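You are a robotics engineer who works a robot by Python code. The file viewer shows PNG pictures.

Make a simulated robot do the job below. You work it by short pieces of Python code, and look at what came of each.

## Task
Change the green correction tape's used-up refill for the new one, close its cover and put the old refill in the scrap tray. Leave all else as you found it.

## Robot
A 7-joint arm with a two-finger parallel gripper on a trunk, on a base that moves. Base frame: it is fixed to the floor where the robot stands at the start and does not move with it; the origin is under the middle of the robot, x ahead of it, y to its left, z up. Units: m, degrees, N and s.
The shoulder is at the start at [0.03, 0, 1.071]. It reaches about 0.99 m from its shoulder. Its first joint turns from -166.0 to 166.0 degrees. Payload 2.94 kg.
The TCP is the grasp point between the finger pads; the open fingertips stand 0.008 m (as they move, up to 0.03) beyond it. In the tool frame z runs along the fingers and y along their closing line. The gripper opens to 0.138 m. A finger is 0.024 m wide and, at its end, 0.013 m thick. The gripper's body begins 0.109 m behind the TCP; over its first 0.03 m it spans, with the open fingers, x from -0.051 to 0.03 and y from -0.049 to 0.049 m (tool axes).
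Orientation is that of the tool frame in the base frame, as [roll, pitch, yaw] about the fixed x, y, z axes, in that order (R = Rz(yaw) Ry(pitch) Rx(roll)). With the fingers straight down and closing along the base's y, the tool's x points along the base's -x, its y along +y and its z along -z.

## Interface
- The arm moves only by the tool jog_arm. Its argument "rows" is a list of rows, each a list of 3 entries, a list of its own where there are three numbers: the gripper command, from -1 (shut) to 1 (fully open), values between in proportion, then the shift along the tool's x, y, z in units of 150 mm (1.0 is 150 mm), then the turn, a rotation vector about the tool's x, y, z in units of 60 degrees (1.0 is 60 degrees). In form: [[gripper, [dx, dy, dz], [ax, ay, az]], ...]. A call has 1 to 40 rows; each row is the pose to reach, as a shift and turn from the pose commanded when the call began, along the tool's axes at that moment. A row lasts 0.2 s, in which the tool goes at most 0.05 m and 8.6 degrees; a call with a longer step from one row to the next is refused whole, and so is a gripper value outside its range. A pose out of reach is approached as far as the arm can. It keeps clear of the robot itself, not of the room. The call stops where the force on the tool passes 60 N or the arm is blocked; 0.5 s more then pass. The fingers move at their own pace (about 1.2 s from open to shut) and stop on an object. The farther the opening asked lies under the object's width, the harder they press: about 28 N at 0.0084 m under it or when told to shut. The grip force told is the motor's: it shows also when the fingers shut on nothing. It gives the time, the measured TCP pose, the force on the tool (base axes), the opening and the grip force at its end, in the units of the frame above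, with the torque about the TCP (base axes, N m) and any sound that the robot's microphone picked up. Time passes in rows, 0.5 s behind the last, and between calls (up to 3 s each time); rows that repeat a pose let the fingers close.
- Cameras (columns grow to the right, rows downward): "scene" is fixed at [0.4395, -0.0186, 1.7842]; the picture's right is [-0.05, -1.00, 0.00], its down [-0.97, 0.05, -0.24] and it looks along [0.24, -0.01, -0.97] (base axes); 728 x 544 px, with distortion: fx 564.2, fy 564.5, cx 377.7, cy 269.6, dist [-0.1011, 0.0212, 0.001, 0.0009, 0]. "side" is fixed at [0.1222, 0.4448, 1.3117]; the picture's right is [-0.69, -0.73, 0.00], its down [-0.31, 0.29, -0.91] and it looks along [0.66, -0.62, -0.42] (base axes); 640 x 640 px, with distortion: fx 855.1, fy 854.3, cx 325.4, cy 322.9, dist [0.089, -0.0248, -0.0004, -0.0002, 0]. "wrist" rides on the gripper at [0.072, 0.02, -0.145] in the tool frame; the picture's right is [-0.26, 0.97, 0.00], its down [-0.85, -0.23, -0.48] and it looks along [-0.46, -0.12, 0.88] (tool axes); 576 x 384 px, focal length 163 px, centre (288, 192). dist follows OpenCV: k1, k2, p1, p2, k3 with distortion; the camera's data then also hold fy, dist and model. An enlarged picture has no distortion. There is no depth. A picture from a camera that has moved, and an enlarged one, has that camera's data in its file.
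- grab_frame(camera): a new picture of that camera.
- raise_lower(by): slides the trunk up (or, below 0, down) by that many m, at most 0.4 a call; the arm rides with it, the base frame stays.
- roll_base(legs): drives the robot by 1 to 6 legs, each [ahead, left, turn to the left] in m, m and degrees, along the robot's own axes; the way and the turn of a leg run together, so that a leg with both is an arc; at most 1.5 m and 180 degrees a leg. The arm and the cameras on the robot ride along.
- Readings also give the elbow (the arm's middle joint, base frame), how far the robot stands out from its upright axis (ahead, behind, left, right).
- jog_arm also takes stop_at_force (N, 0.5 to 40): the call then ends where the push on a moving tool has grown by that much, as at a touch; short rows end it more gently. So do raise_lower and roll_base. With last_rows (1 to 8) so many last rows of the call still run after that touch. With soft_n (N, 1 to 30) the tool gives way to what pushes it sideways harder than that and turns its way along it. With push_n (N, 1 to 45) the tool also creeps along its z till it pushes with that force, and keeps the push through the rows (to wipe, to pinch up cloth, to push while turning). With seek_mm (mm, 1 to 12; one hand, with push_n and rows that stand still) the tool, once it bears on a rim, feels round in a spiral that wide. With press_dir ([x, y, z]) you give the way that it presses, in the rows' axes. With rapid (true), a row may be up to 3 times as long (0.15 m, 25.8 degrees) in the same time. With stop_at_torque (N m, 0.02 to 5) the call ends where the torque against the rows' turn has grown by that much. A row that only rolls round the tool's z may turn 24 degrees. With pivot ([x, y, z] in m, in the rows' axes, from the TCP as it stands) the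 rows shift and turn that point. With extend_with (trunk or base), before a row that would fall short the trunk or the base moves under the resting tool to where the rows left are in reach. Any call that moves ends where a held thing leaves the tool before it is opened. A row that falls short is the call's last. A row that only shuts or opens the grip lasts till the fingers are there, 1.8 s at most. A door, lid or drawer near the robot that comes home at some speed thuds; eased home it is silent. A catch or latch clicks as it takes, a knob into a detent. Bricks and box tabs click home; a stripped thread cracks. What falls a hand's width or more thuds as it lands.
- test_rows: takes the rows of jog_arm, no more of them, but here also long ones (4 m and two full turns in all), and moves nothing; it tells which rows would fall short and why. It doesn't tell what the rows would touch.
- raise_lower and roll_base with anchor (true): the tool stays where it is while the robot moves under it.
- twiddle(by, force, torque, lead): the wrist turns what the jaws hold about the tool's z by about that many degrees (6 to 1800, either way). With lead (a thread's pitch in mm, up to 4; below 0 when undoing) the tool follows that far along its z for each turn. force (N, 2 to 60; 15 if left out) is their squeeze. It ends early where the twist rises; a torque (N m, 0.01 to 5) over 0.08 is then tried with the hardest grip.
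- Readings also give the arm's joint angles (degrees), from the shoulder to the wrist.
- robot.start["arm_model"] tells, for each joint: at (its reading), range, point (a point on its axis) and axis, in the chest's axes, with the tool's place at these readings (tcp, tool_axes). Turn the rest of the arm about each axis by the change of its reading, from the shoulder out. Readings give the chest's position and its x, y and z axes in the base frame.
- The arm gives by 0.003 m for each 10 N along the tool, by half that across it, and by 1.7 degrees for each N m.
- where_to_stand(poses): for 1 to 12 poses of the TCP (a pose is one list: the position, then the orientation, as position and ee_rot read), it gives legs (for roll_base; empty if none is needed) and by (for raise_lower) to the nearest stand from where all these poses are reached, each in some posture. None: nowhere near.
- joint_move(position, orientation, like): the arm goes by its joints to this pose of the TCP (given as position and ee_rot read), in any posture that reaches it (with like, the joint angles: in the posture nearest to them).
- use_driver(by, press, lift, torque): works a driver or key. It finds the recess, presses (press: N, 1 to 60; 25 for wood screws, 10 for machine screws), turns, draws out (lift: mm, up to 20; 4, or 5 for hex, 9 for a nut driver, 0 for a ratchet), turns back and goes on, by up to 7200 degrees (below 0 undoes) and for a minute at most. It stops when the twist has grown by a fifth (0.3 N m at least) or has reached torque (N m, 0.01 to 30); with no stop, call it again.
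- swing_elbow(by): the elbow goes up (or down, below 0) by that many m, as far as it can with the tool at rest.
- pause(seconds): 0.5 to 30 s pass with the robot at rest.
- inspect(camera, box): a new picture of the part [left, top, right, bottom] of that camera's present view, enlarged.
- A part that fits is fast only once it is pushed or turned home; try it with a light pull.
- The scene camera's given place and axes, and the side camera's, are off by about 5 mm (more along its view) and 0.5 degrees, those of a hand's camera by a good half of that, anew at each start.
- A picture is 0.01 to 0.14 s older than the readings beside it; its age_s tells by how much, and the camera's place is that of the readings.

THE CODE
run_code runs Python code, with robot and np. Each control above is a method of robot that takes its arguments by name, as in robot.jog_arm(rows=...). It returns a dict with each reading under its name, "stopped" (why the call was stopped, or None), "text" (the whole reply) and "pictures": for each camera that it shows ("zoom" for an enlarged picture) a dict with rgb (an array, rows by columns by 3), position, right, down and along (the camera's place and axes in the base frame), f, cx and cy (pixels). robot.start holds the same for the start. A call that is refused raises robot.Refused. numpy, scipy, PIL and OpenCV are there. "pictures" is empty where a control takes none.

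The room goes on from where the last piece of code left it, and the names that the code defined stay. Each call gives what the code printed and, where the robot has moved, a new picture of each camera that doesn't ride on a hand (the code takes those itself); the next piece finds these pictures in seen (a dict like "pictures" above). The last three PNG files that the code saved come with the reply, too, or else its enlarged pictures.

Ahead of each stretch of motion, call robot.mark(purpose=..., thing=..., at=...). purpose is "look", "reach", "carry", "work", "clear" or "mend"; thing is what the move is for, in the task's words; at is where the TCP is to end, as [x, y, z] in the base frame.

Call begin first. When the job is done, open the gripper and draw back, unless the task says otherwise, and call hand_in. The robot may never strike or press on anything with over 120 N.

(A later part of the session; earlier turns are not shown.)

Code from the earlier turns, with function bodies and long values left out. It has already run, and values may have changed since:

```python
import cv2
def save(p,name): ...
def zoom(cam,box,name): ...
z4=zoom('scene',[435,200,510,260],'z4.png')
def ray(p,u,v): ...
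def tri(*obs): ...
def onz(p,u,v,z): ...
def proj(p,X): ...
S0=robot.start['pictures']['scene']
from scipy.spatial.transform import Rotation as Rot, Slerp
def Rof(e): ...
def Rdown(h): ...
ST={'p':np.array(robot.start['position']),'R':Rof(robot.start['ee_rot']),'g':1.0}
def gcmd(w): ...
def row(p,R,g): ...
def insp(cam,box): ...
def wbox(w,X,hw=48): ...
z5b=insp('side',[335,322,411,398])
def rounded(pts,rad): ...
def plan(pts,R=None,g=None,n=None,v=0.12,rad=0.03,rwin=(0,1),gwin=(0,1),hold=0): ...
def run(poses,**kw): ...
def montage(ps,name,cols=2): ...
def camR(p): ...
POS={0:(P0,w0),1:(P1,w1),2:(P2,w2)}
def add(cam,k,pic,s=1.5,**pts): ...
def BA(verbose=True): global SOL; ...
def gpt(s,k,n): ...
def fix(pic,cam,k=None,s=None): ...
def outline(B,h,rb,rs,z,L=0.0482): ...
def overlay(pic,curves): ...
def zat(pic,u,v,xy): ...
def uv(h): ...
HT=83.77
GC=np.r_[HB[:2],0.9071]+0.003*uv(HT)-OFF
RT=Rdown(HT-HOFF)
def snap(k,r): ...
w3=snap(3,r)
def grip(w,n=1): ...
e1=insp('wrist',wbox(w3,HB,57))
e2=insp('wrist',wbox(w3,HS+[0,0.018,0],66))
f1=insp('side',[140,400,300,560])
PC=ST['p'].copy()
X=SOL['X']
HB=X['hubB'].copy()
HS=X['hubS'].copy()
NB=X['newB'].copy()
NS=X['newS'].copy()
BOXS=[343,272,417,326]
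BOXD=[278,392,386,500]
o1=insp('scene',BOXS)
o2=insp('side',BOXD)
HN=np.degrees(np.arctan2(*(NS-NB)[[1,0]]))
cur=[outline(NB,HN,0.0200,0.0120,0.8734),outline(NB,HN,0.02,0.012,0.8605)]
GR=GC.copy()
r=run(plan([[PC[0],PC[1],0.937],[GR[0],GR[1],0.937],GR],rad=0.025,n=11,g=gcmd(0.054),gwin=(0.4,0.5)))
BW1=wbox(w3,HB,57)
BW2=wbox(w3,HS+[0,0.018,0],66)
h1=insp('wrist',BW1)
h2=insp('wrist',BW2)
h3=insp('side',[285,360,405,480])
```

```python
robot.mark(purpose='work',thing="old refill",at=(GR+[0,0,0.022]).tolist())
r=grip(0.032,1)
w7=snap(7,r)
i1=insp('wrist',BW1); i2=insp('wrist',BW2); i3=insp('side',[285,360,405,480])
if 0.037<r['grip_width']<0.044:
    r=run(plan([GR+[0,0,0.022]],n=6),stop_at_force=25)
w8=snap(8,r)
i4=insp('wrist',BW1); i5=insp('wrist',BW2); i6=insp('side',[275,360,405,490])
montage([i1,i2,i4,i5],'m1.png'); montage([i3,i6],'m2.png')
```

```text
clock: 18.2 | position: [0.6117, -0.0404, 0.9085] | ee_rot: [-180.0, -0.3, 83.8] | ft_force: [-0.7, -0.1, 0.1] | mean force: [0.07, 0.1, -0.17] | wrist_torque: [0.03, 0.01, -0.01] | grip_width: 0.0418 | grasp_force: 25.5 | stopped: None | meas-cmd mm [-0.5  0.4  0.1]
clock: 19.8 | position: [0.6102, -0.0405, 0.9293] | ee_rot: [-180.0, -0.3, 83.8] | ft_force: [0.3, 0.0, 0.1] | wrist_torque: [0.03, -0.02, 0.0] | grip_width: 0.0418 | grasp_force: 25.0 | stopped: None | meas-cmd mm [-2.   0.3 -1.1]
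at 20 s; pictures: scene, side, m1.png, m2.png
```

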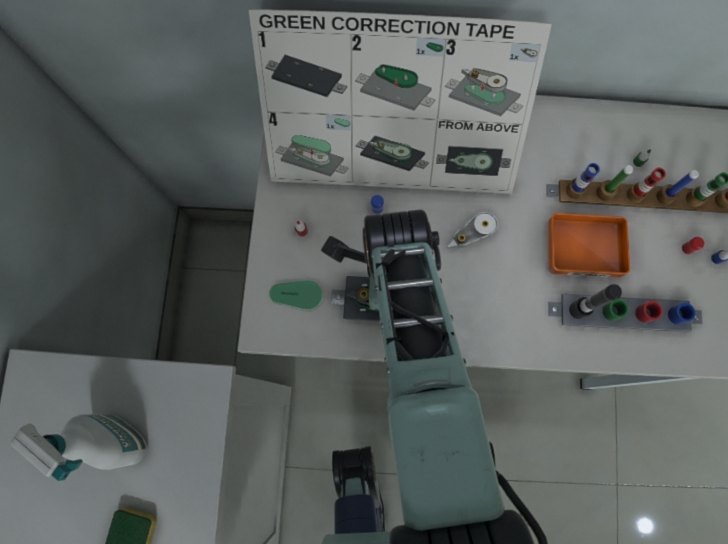

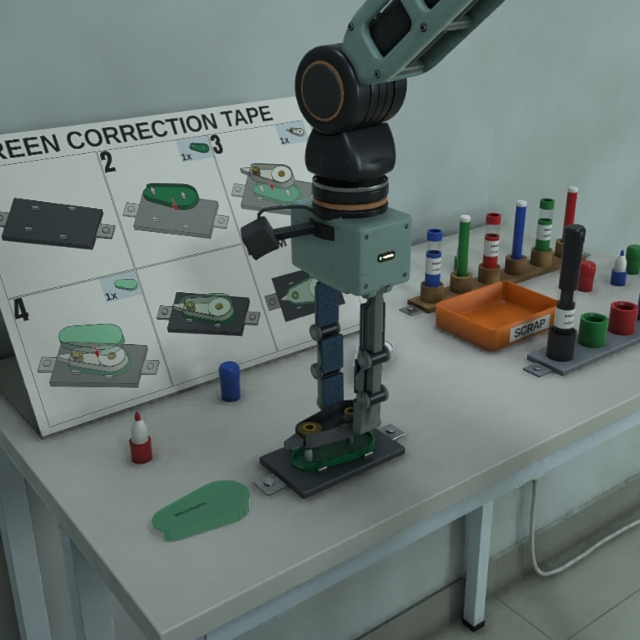

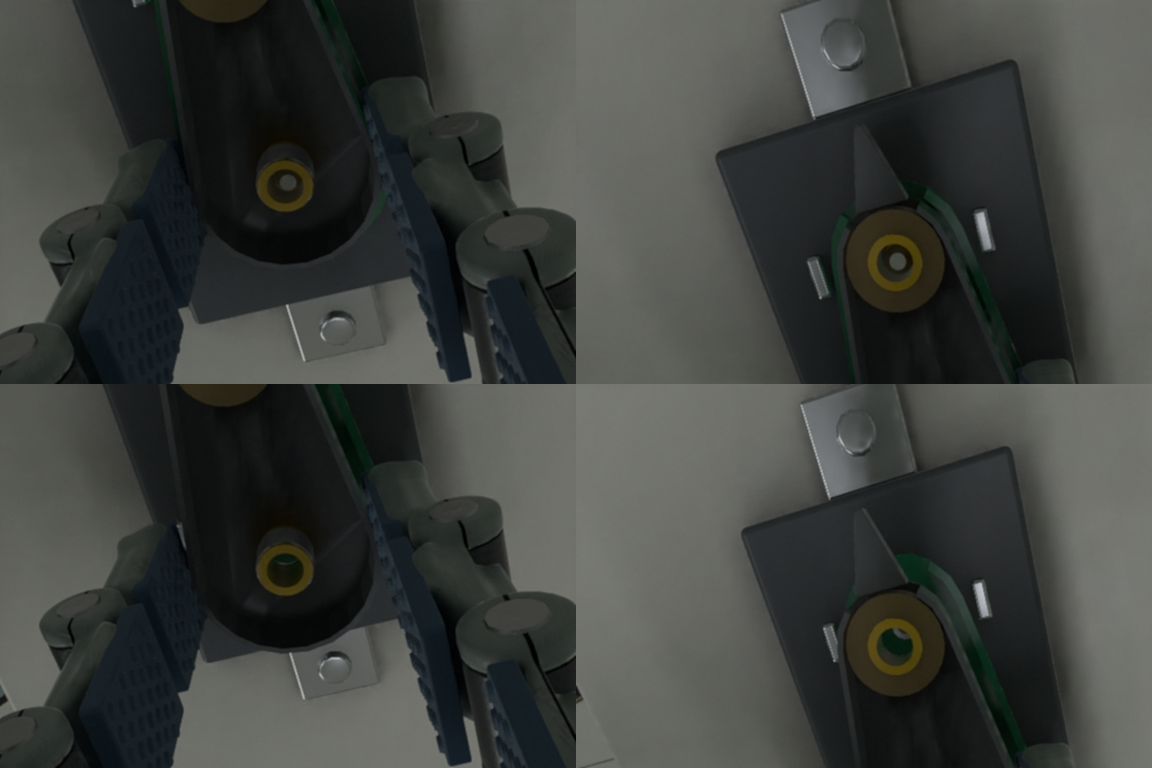

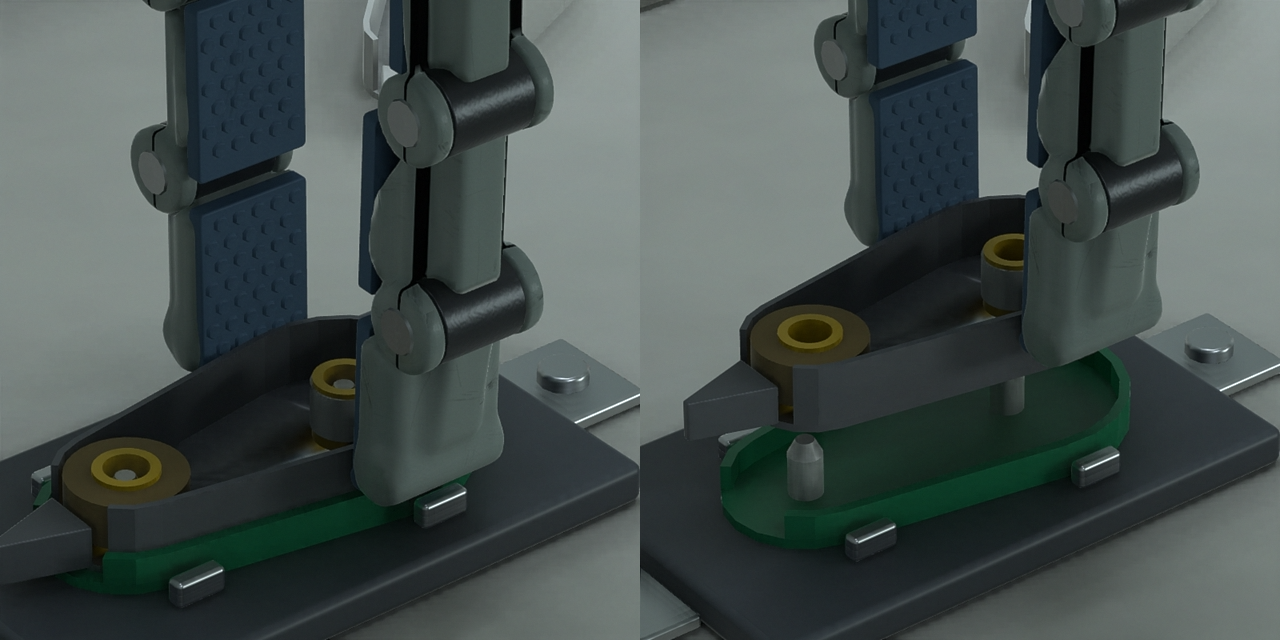

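```python
PO=np.array([0.630,-0.207,0.898])
robot.mark(purpose='carry',thing="old refill",at=PO.tolist())
r=run(plan([[PO[0],PO[1],0.938],PO+[0,0,0.003]],rad=0.03,n=9))
r=run(plan([PO+[0,0,-0.003]],n=5),stop_at_force=2.5)
if r['stopped']: ST['p']=np.r_[PO[:2],r['position'][2]]
PO=ST['p'].copy()
w9=snap(9,r)
j1=insp('scene',BOXS); j2=insp('side',BOXD); montage([j1,j2],'m1.png')
j3=insp('wrist',wbox(w9,(NB+NS)/2,72)); j4=insp('wrist',BW1); j5=insp('wrist',BW2); montage([j3,j4,j5],'m2.png')
k1=insp('scene',[258,267,332,321]); k2=insp('side',[140,450,260,570]); montage([k1,k2],'m3.png')
```

```text
clock: 21.9 | position: [0.6299, -0.2069, 0.899] | ee_rot: [-179.9, 0.0, 83.4] | ft_force: [0.3, -0.8, 0.1] | wrist_torque: [-0.01, 0.02, -0.02] | grip_width: 0.0418 | grasp_force: 25.6 | stopped: None | meas-cmd mm [-0.1  0.1 -2. ]
clock: 23.4 | position: [0.6286, -0.2073, 0.8981] | ee_rot: [180.0, 0.0, 83.4] | ft_force: [0.1, -0.3, 0.3] | wrist_torque: [-0.04, 0.02, -0.01] | grip_width: 0.0418 | grasp_force: 25.4 | stopped in row 5: the force on the tool changed by as much as was asked; the commanded pose now lies on the row's line, as far along as the tool got | stopped: stopped in row 5: the force on the tool changed by as much as was asked; the commanded pose now lies on the row's line, as far along as the tool got | meas-cmd mm [-1.4 -0.3  3.1]
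at 23 s; pictures: scene, side, m1.png, m2.png, m3.png
```

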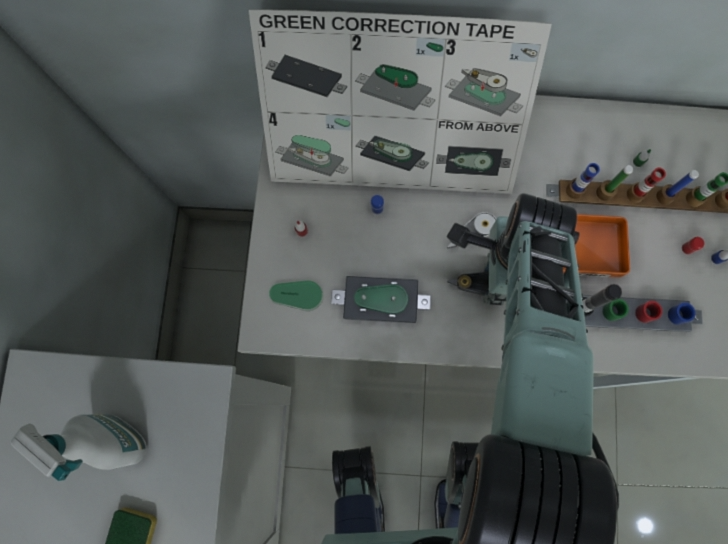

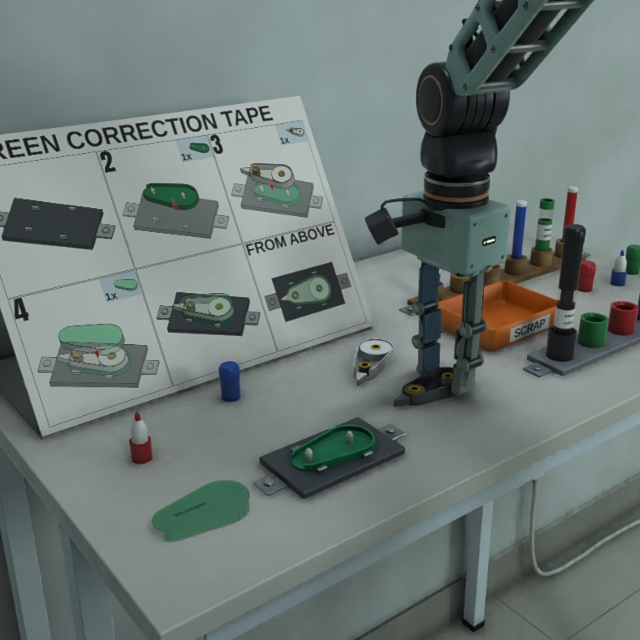

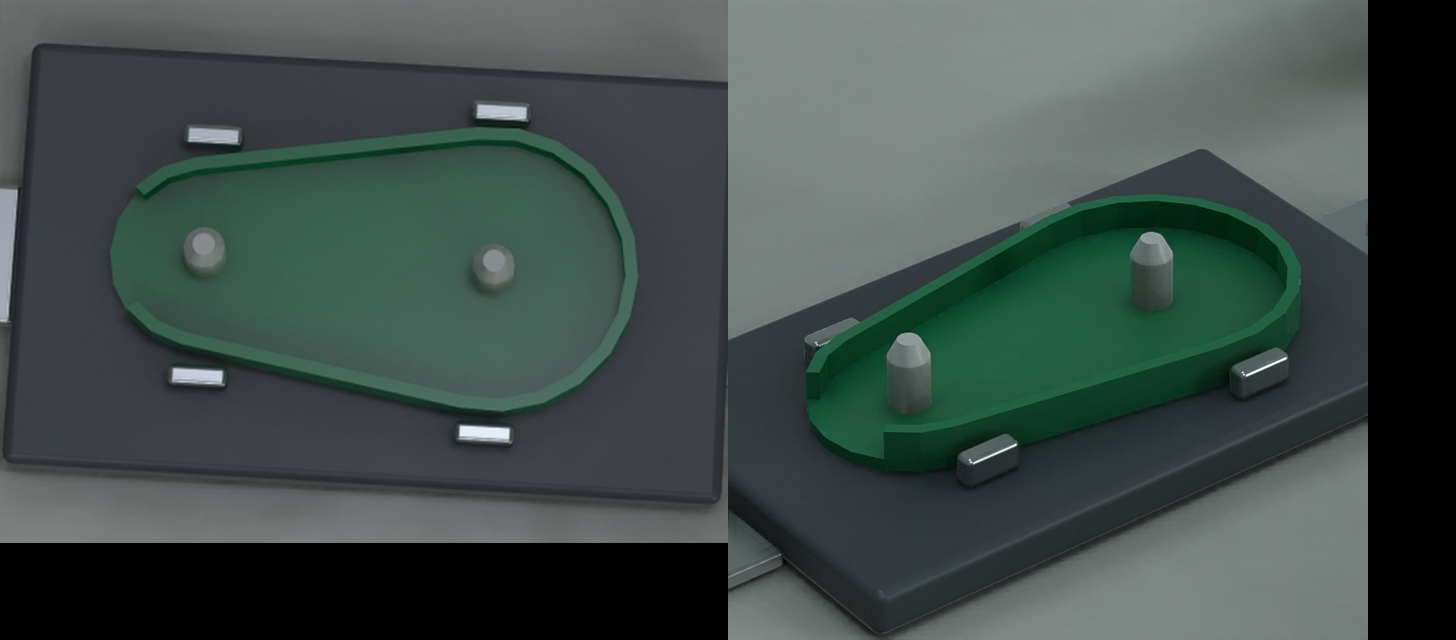

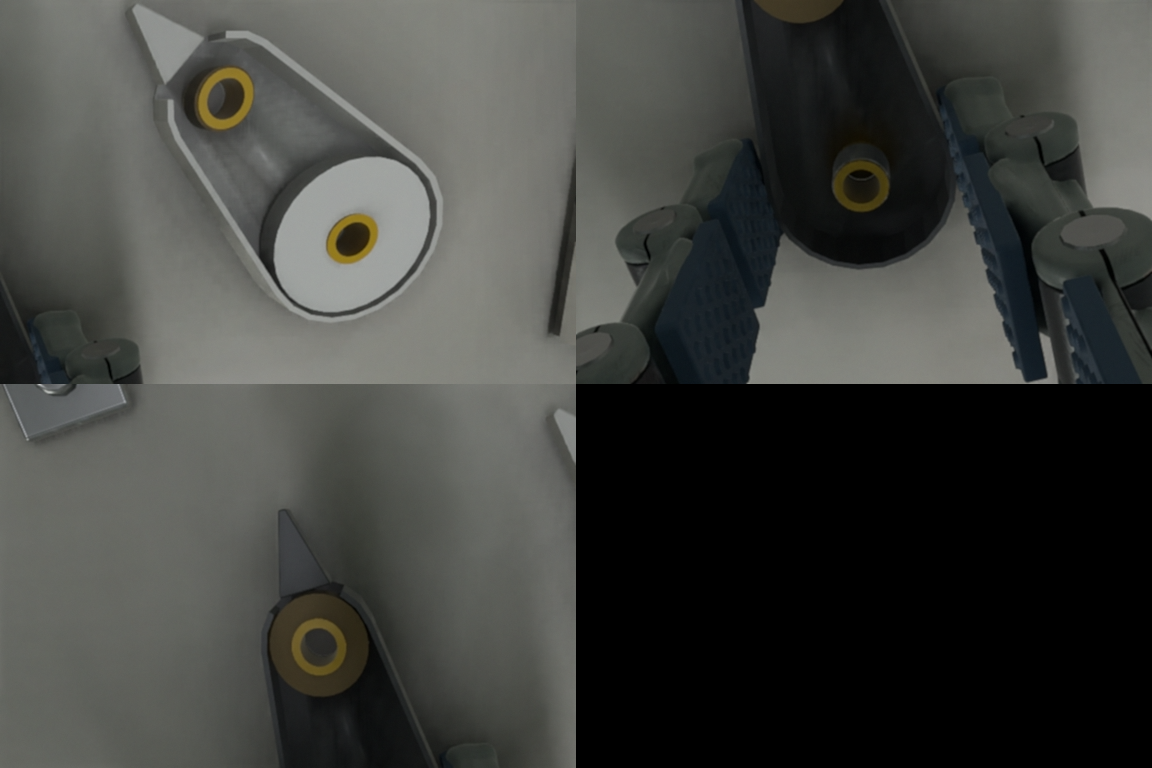

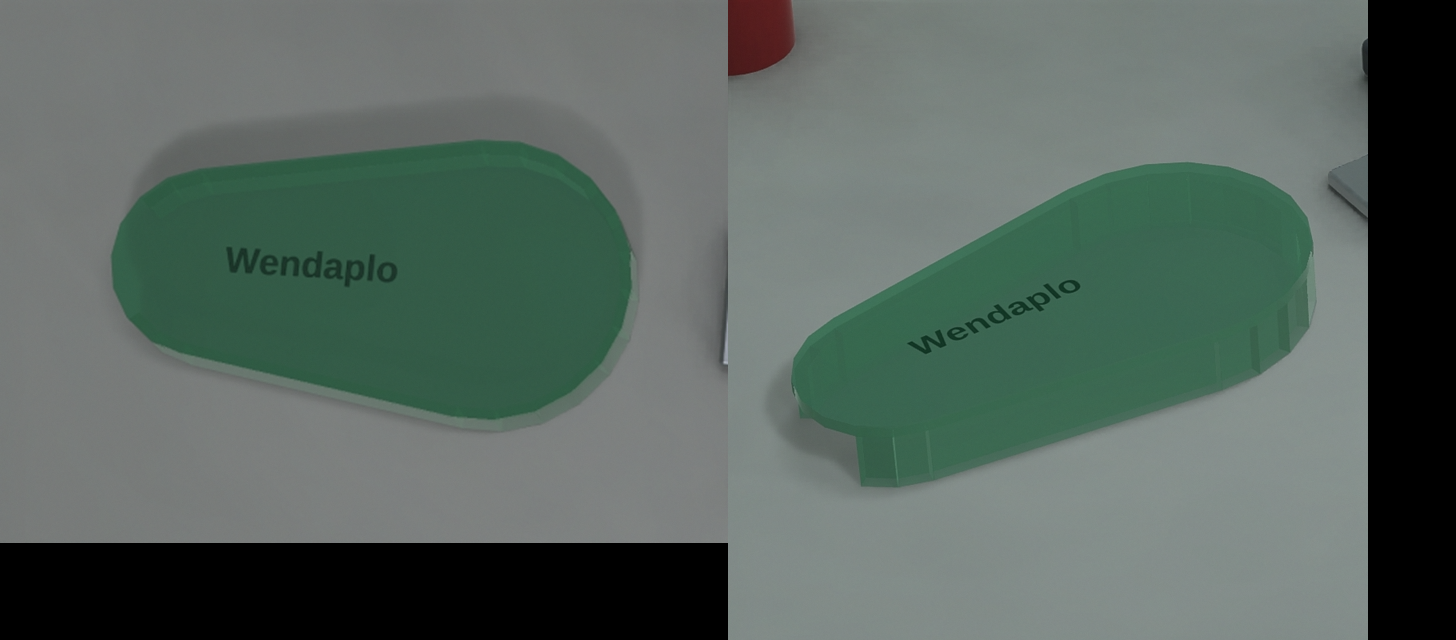

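```python
add('wrist',6,h1,hubB=(285,185),boltR=(338,328),cNB=(174,194),tRn=(305,361),tRf=(384,343))
add('wrist',6,h2,boltL=(842-576,44),hubS=(895-576,263),cFS=(984-576,230),cNS=(818-576,278),tLn=(782-576,12))
add('wrist',9,j3,newB=(352,238),newS=(225,98))
add('wrist',9,j5,2,tRn=(29,438-384),tRf=(128,403-384))
POSX={k:POS.pop(k) for k in (4,5,7,8)}
BA()
X=SOL['X']; HB=X['hubB'].copy();HS=X['hubS'].copy();NB=X['newB'].copy();NS=X['newS'].copy()
HN=np.degrees(np.arctan2(*(NS-NB)[[1,0]]));print(HN,'cmd',ST['p'])
off=SOL['pose'][9][0]-ST['p']; print('off',off)
GN=NB+0.003*uv(HN); GN[:2]-=0.6*off[:2]; GN[2]=PO[2]
print(GN)
assert np.linalg.norm(GN-[0.7325,-0.2047,0.898])<0.004
robot.mark(purpose='clear',thing="old refill",at=PO.tolist())
r=grip(0.054)
robot.mark(purpose='reach',thing="new refill",at=GN.tolist())
r=run(plan([[PO[0],PO[1],0.932],[GN[0],GN[1],0.932],GN],R=Rdown(HN),rad=0.024,n=10,rwin=(0.08,0.88)))
w10=snap(10,r)
l1=insp('wrist',BW1); l2=insp('wrist',BW2); l3=insp('side',[325,300,425,400])
montage([l1,l2],'m1.png'); save(l3,'l3.png')
```

```text
scene [-3.002   0.2598  2.4819] [ 0.0191 -0.3775  0.1148]
side [ 0.9117 -2.1521 -1.6354] [ 0.2091 -0.2039  0.3868]
wrist [0.8041 2.5139 4.4745] [-0.2059  0.0583  0.0218]
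g [-0.4095  5.0453  1.893   0.2171  0.3154  0.6963] zt {0: np.float64(0.008), 1: np.float64(0.008), 2: np.float64(0.0271), 3: np.float64(0.0279), 6: np.float64(0.027), 9: np.float64(0.027)}
pose 0 [0.4312 0.0358 1.1031] [-179.9406   -0.0309  179.9797]
pose 1 [ 0.5809 -0.0446  1.1029] [-179.974    -0.0249  179.9758]
pose 2 [ 0.6128 -0.0489  0.9342] [-179.8601    0.0261   84.1761]
pose 3 [ 0.6119 -0.0419  0.9072] [-179.7525    0.1052   83.7244]
pose 6 [ 0.6116 -0.0403  0.9079] [179.9805  -0.2434  83.8342]
pose 9 [ 0.6293 -0.2075  0.8978] [179.9966   0.1063  83.3936]
boltL [0.6219 0.0478 0.8663] [0.4 0.4 1.1]
boltR [ 0.6063 -0.0952  0.8657] [0.3 0.4 1.1]
cFB [ 0.6389 -0.0467  0.8729] [0.4 0.7 2. ]
cFS [0.6376 0.0019 0.8737] [0.4 0.4 2. ]
cNB [ 0.5846 -0.0405  0.8734] [0.4 0.4 1. ]
cNS [0.5966 0.0064 0.8732] [0.4 0.4 1. ]
hubB [ 0.6117 -0.0436  0.8837] [0.3 0.4 1. ]
hubS [0.617  0.0042 0.884 ] [0.4 0.4 1. ]
newB [ 0.7333 -0.207   0.8732] [0.6 0.6 1.2]
newS [ 0.71   -0.1647  0.8735] [0.5 0.5 1.1]
tLf [0.6347 0.0559 0.8622] [0.4 0.5 1.2]
tLn [0.6117 0.0584 0.8624] [0.4 0.4 1.1]
tRf [ 0.6164 -0.1061  0.8628] [0.3 0.4 1. ]
tRn [ 0.5937 -0.1037  0.8626] [0.3 0.4 1. ]
cost 45.66120230422227 202 [('side', 0, 'G_Tm_m', array([ 0.5, -2.8])), ('side', 1, 'G_J1_m', array([-2.6,  1.2])), ('side', 1, 'G_J2_m', array([ 2.7, -0.8])), ('side', 2, 'G_J1_p', array([2.8, 0.2])), ('wrist', 3, 'G_Tp_p', array([ 1. , -2.9]))]
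118.81431694951821 cmd [ 0.63   -0.207   0.8981]
off [-0.0007 -0.0005 -0.0003]
[ 0.7322 -0.204   0.8981]
clock: 23.9 | position: [0.6286, -0.2072, 0.8981] | ee_rot: [180.0, 0.0, 83.4] | ft_force: [0.0, -0.4, 0.5] | mean force: [0.57, 0.21, -0.18] | wrist_torque: [0.0, 0.03, -0.03] | grip_width: 0.0536 | grasp_force: 0.1 | stopped: None | meas-cmd mm [-1.4 -0.2  0. ]
clock: 26.2 | position: [0.7328, -0.2031, 0.8979] | ee_rot: [-179.9, 0.0, 118.8] | ft_force: [-0.6, -0.2, -0.4] | wrist_torque: [-0.02, -0.02, -0.02] | grip_width: 0.0536 | grasp_force: 0.2 | stopped: None | meas-cmd mm [ 0.6  0.9 -0.2]
at 26 s; pictures: scene, side, m1.png, l3.png
```

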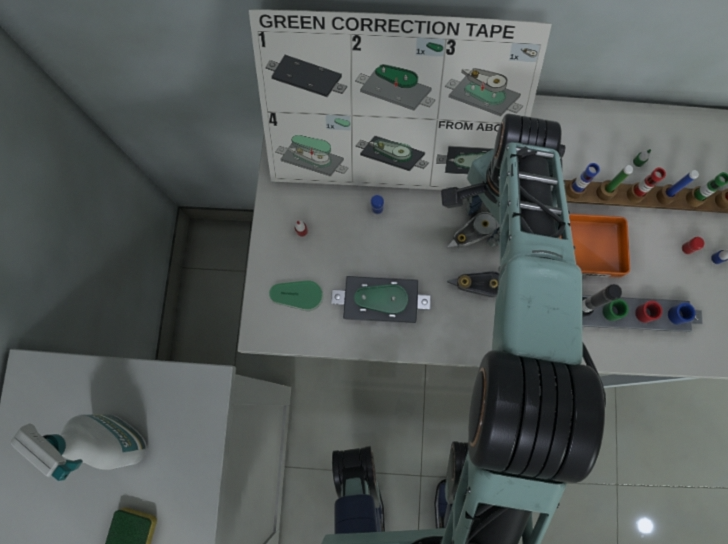

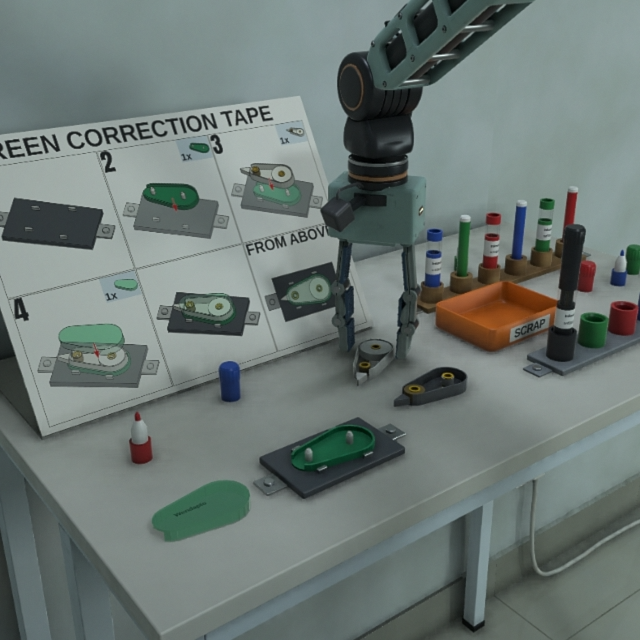

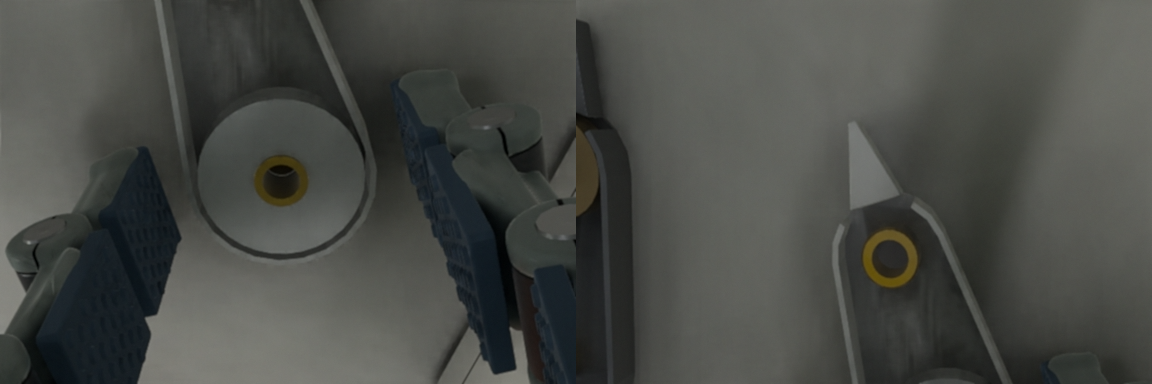

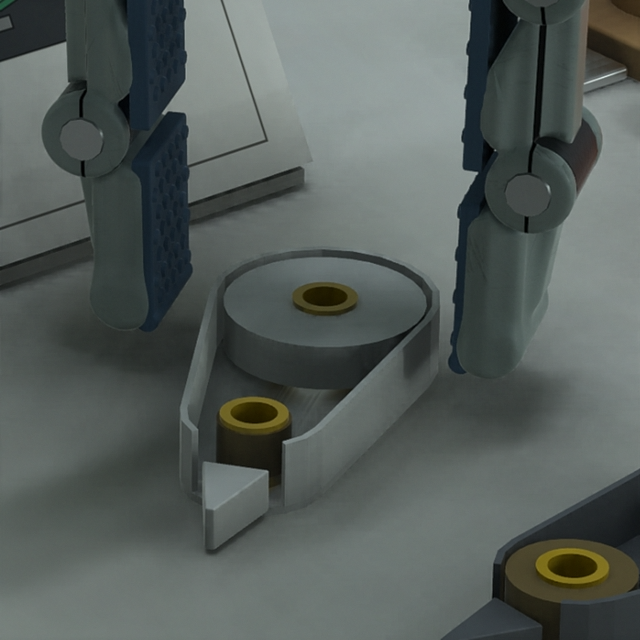

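```python
r=grip(0.032)
n1=insp('wrist',BW1); n2=insp('wrist',BW2)
def ring(pic,u,v,rad=38):
    im=np.asarray(pic['rgb']).astype(np.uint8); hsv=cv2.cvtColor(cv2.GaussianBlur(im,(0,0),1),cv2.COLOR_RGB2HSV).astype(float)
    yy,xx=np.mgrid[:im.shape[0],:im.shape[1]]
    y=(cv2.GaussianBlur(im,(0,0),1).astype(float)@[0.5,0.5,-1]); near=np.hypot(xx-u,yy-v)<rad
    m=(y>0.62*np.percentile(y[near],95))&near
    c=max(cv2.findContours(m.astype(np.uint8),cv2.RETR_EXTERNAL,cv2.CHAIN_APPROX_NONE)[0],key=cv2.contourArea)
    e=cv2.fitEllipse(c); return np.array(e[0]),np.round(e[1],1)
for nm,a,b in [('old seated',h1,h2),('old held',i1,i2),('old lifted',i4,i5),('new free',l1,l2),('new held',n1,n2)]:
    print(nm,ring(a,284,183),ring(b,317,260))
montage([n1,n2],'m1.png')
```

```text
clock: 27.0 | position: [0.7312, -0.2043, 0.8978] | ee_rot: [-179.9, 0.0, 118.8] | ft_force: [0.1, 0.4, 0.2] | mean force: [0.21, 0.11, 0.03] | wrist_torque: [-0.01, -0.02, 0.03] | grip_width: 0.0421 | grasp_force: 24.8 | stopped: None | meas-cmd mm [-1.  -0.3 -0.3]
old seated (array([284.3811, 185.7198]), array([49.5, 53.1])) (array([318.673 , 262.1356]), array([53.3, 56.4]))
old held (array([284.7792, 185.5957]), array([49.6, 53.1])) (array([318.4785, 262.0414]), array([53.2, 56.5]))
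old lifted (array([284.7227, 185.5763]), array([49.7, 52.8])) (array([318.5231, 262.0407]), array([53.2, 56.5]))
new free (array([280.7048, 180.5863]), array([49., 52.])) (array([313.2811, 258.7   ]), array([51.8, 55.5]))
new held (array([284.0468, 181.9483]), array([49.2, 52.2])) (array([316.8502, 259.9724]), array([52.2, 55.8]))
at 27 s; pictures: scene, side, m1.png
```

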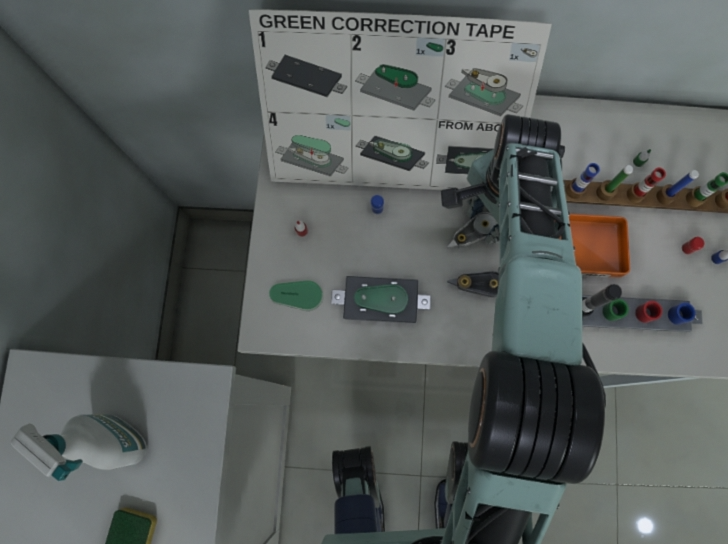

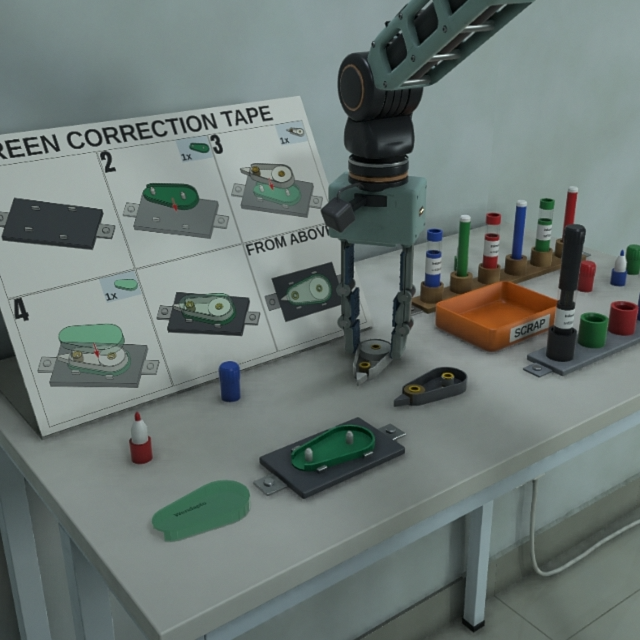

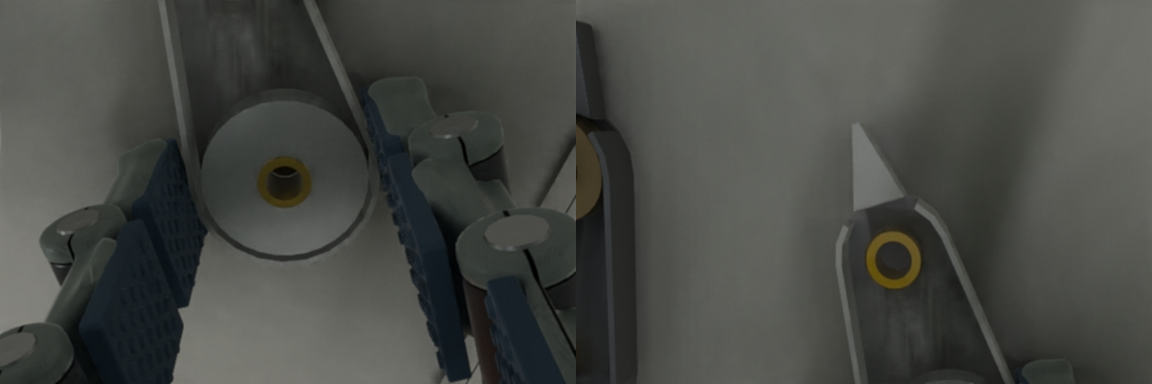

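```python
GI=np.array([0.6120,-0.0403,0.9084])
robot.mark(purpose='carry',thing="new refill",at=GI.tolist())
r=run(plan([[GN[0],GN[1],0.942],[GI[0],GI[1],0.942],GI+[0,0,0.015]],R=Rdown(83.7),rad=0.03,n=12,rwin=(0.1,0.85)))
w11=snap(11,r)
p1=insp('wrist',BW1); p2=insp('wrist',BW2); p3=insp('side',[275,360,405,490])
print(ring(p1,284,183),ring(p2,317,260))
montage([p1,p2],'m1.png'); save(p3,'p3.png')
```

```text
clock: 29.9 | position: [0.6116, -0.0407, 0.9229] | ee_rot: [-179.8, -0.4, 83.8] | ft_force: [0.0, -0.6, 1.2] | wrist_torque: [-0.02, 0.0, 0.0] | grip_width: 0.0421 | grasp_force: 25.3 | stopped: None | meas-cmd mm [-0.4 -0.4 -0.5]
(array([284.0546, 182.2117]), array([48.5, 52.4])) (array([317.0996, 259.5035]), array([52.9, 56.2]))
at 30 s; pictures: scene, side, m1.png, p3.png
```

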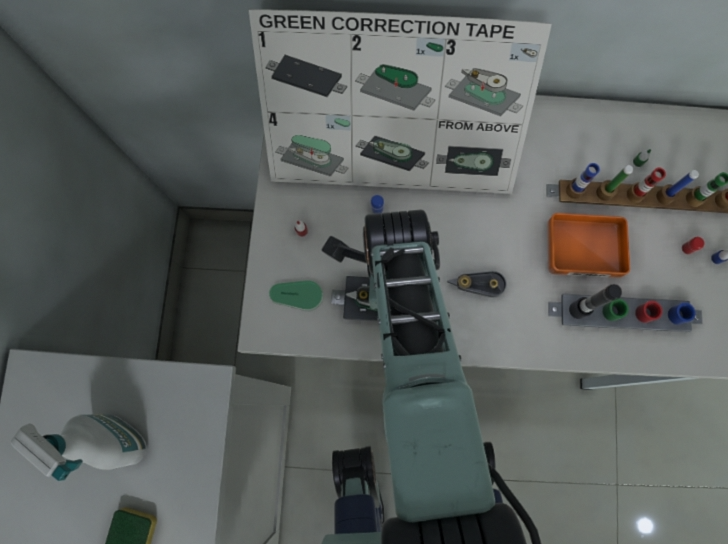

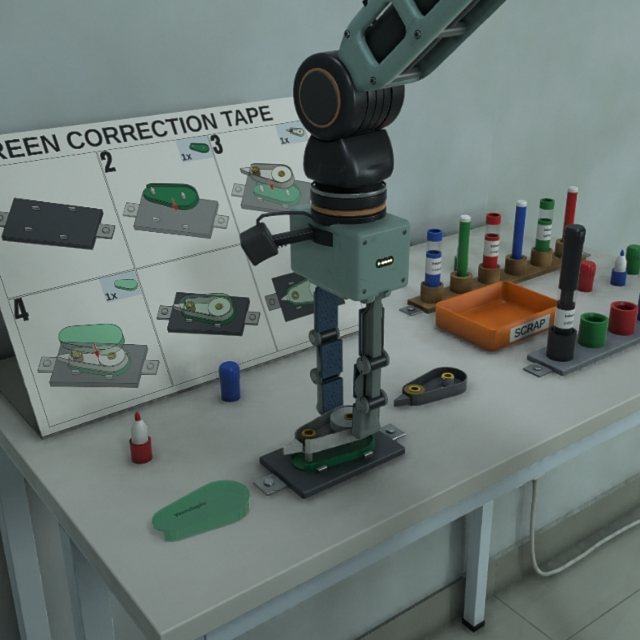

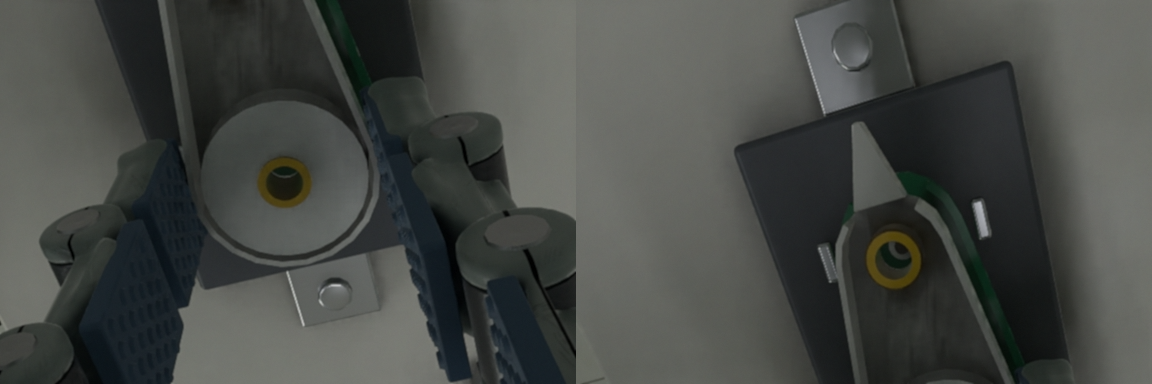

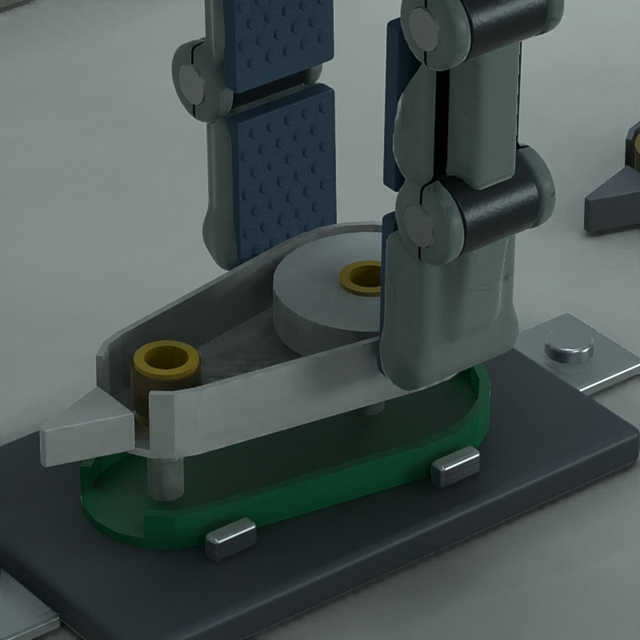

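```python
add('wrist',11,p1,boltR=(335,295),tRn=(305,325),tRf=(378,309))
add('wrist',11,p2,boltL=(852-576,47),cFS=(982-576,219),cNS=(828-576,263),tLn=(794-576,16))
BA(False)
X=SOL['X'];print(SOL['pose'][11][0],Rot.from_matrix(SOL['pose'][11][1]).as_euler('xyz',degrees=True))
cS=ring(p3,166,358,45)[0];print(cS)
qS=tri((fix(p2,'wrist',11),317.5,260.2),(fix(p3,'side'),166,358)); qB=tri((fix(p1,'wrist',11),284.5,181.8),(fix(p3,'side'),367,276))
print(qS,qB,(qS[0]-X['hubS'])*1000,(qB[0]-X['hubB'])*1000)
print('pegs',tri((fix(j1,'scene'),203,244),(fix(j2,'side'),908-728,339)),tri((fix(j1,'scene'),494,260),(fix(j2,'side'),1152-728,238)))
```

```text
[ 0.6116 -0.0409  0.9237] [-179.6941   -0.2413   83.7686]
[166.2486 359.5788]
(array([0.6165, 0.0041, 0.9   ]), [0.1, 0.1]) (array([ 0.6115, -0.0432,  0.9001]), [0.1, 0.1]) [-0.6123 -0.2926 16.1314] [-0.3878  0.311  16.4941]
pegs (array([0.6172, 0.0044, 0.8823]), [0.1, 0.1]) (array([ 0.612 , -0.0435,  0.8822]), [0.1, 0.1])
at 30 s; pictures: none, as the robot has not moved
```

```python
GI=np.array([0.6125,-0.0403,0.9075])
robot.mark(purpose='work',thing="new refill",at=GI.tolist())
poses=[(np.r_[GI[:2],z],ST['R'].copy(),ST['g']) for z in (0.9215,0.9185,0.9155,0.9125,0.910,0.9085,0.9072,0.906,0.905,0.904)]
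r=run(poses,stop_at_force=7)
if r['stopped']: ST['p']=np.r_[GI[:2],r['position'][2]]
q1=insp('wrist',BW1); q2=insp('wrist',BW2); q3=insp('side',[285,360,405,480])
print(ring(q1,284,183),ring(q2,317,260), ring(q3,126,468,48), ring(i3,126,468,48))
montage([q1,q2],'m1.png'); montage([q3,i3],'m2.png')
```

```text
clock: 32.4 | position: [0.6129, -0.0401, 0.9083] | ee_rot: [179.8, -0.2, 83.9] | ft_force: [-0.4, 0.5, -0.5] | wrist_torque: [0.01, 0.01, 0.01] | grip_width: 0.0421 | grasp_force: 24.8 | stopped in row 10: the force on the tool changed by as much as was asked; the commanded pose now lies on the row's line, as far along as the tool got | stopped: stopped in row 10: the force on the tool changed by as much as was asked; the commanded pose now lies on the row's line, as far along as the tool got | meas-cmd mm [0.4 0.2 4.3]
(array([284.0237, 182.2134]), array([48.6, 52.2])) (array([317.112 , 259.4754]), array([52.7, 56.1])) (array([121.6807, 466.9537]), array([41.7, 70.3])) (array([126.3597, 469.0414]), array([42.3, 70.9]))
at 32 s; pictures: scene, side, m1.png, m2.png
```

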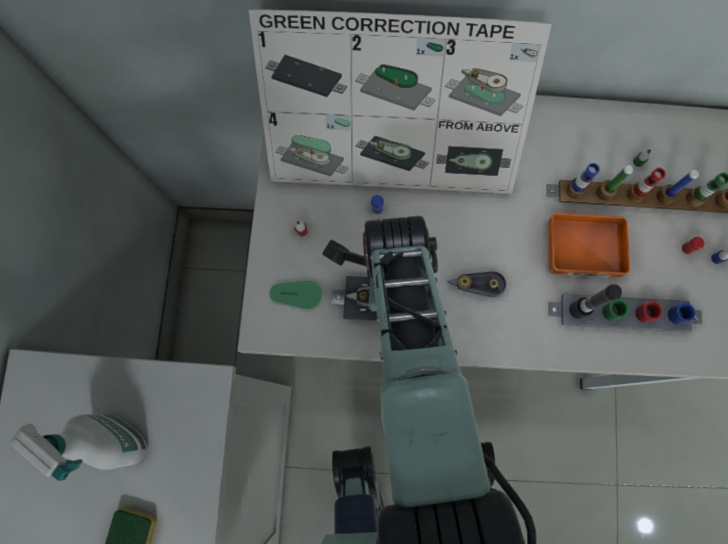

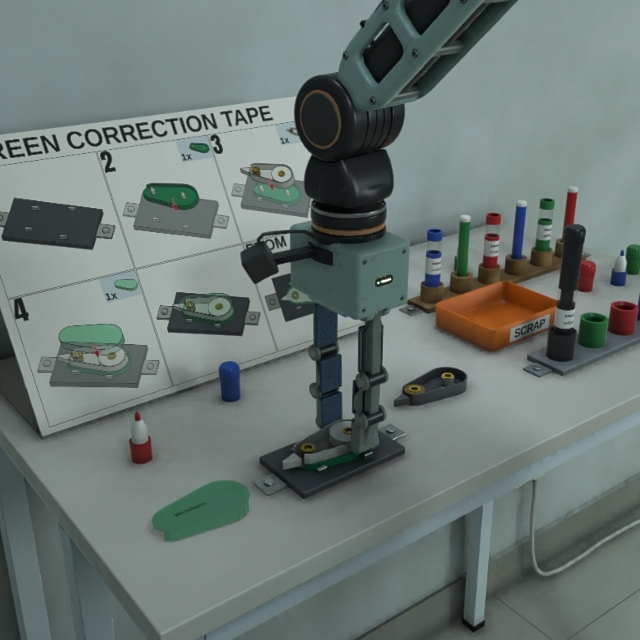

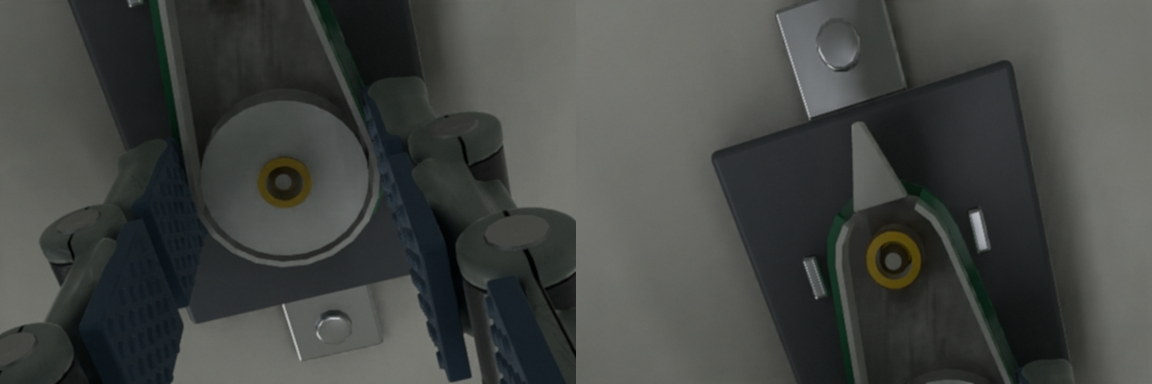

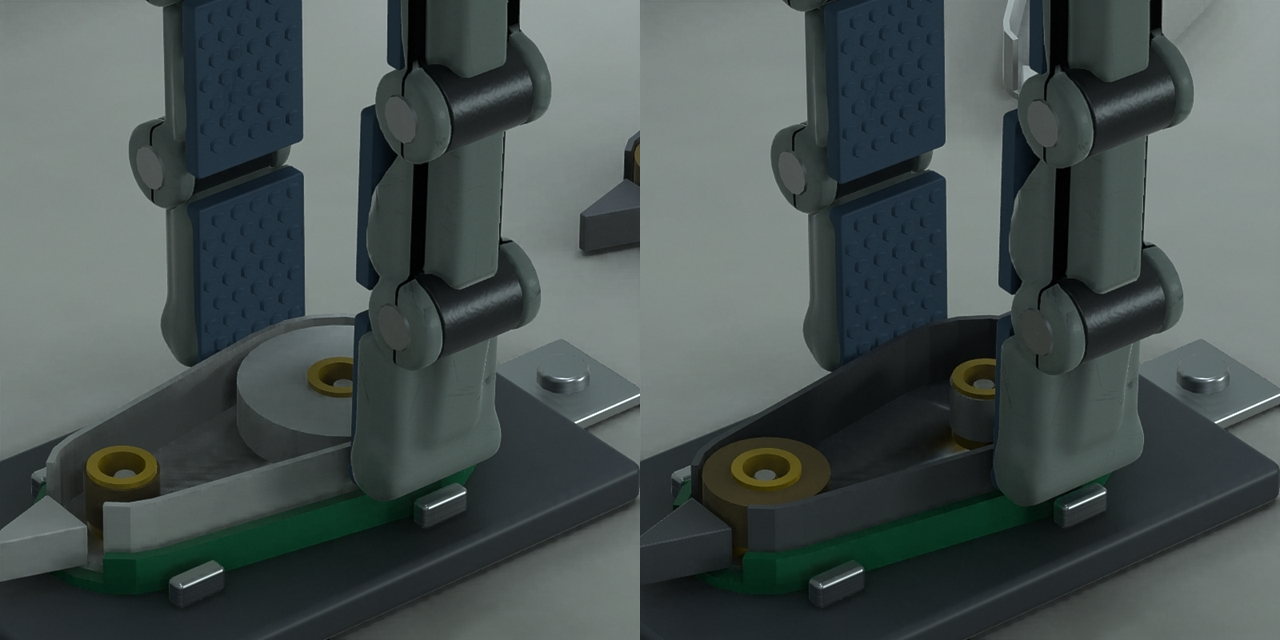

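```python
pc=ST['p']+[-0.0005,-0.0001,-0.0003]
robot.mark(purpose='clear',thing="new refill",at=pc.tolist())
r=run([(pc,ST['R'].copy(),ST['g']),(pc,ST['R'].copy(),gcmd(0.058))])
robot.mark(purpose='reach',thing="green correction tape's cover",at=PC.tolist())
r=run(plan([[pc[0],pc[1],0.937],[PC[0],PC[1],0.937],PC],R=RT,rad=0.025,n=11))
w12=snap(12,r)
s1=insp('wrist',BW1); s2=insp('wrist',BW2)
t1=insp('scene',BOXS); t2=insp('side',BOXD)
for nm,a,b in [('old',o1,o2),('new',t1,t2)]:
    print(nm,ring(a,203,244,46)[0],ring(a,494,262,46)[0],ring(b,182,331,50)[0],ring(b,426,231,50)[0])
montage([s1,s2,e1,e2],'m1.png'); montage([t1,t2],'m2.png')
```

```text
clock: 33.1 | position: [0.6105, -0.0399, 0.9072] | ee_rot: [179.8, -0.2, 83.9] | ft_force: [0.1, -0.6, -0.1] | wrist_torque: [0.0, 0.0, 0.02] | grip_width: 0.0575 | grasp_force: 0.0 | stopped: None | meas-cmd mm [-1.5  0.5 -0.8]
clock: 35.8 | position: [0.6273, 0.1, 0.8937] | ee_rot: [179.9, -0.2, 83.9] | ft_force: [1.1, -0.1, -0.7] | wrist_torque: [-0.03, -0.04, -0.02] | grip_width: 0.0581 | grasp_force: 0.0 | stopped: None | meas-cmd mm [-0.1  1.7  1. ]
old [202.6151 244.6669] [493.6217 262.7704] [182.466  330.2456] [426.7449 229.8163]
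new [201.2298 244.8708] [492.1973 261.8994] [181.1175 331.2108] [424.9994 230.6389]
at 36 s; pictures: scene, side, m1.png, m2.png
```

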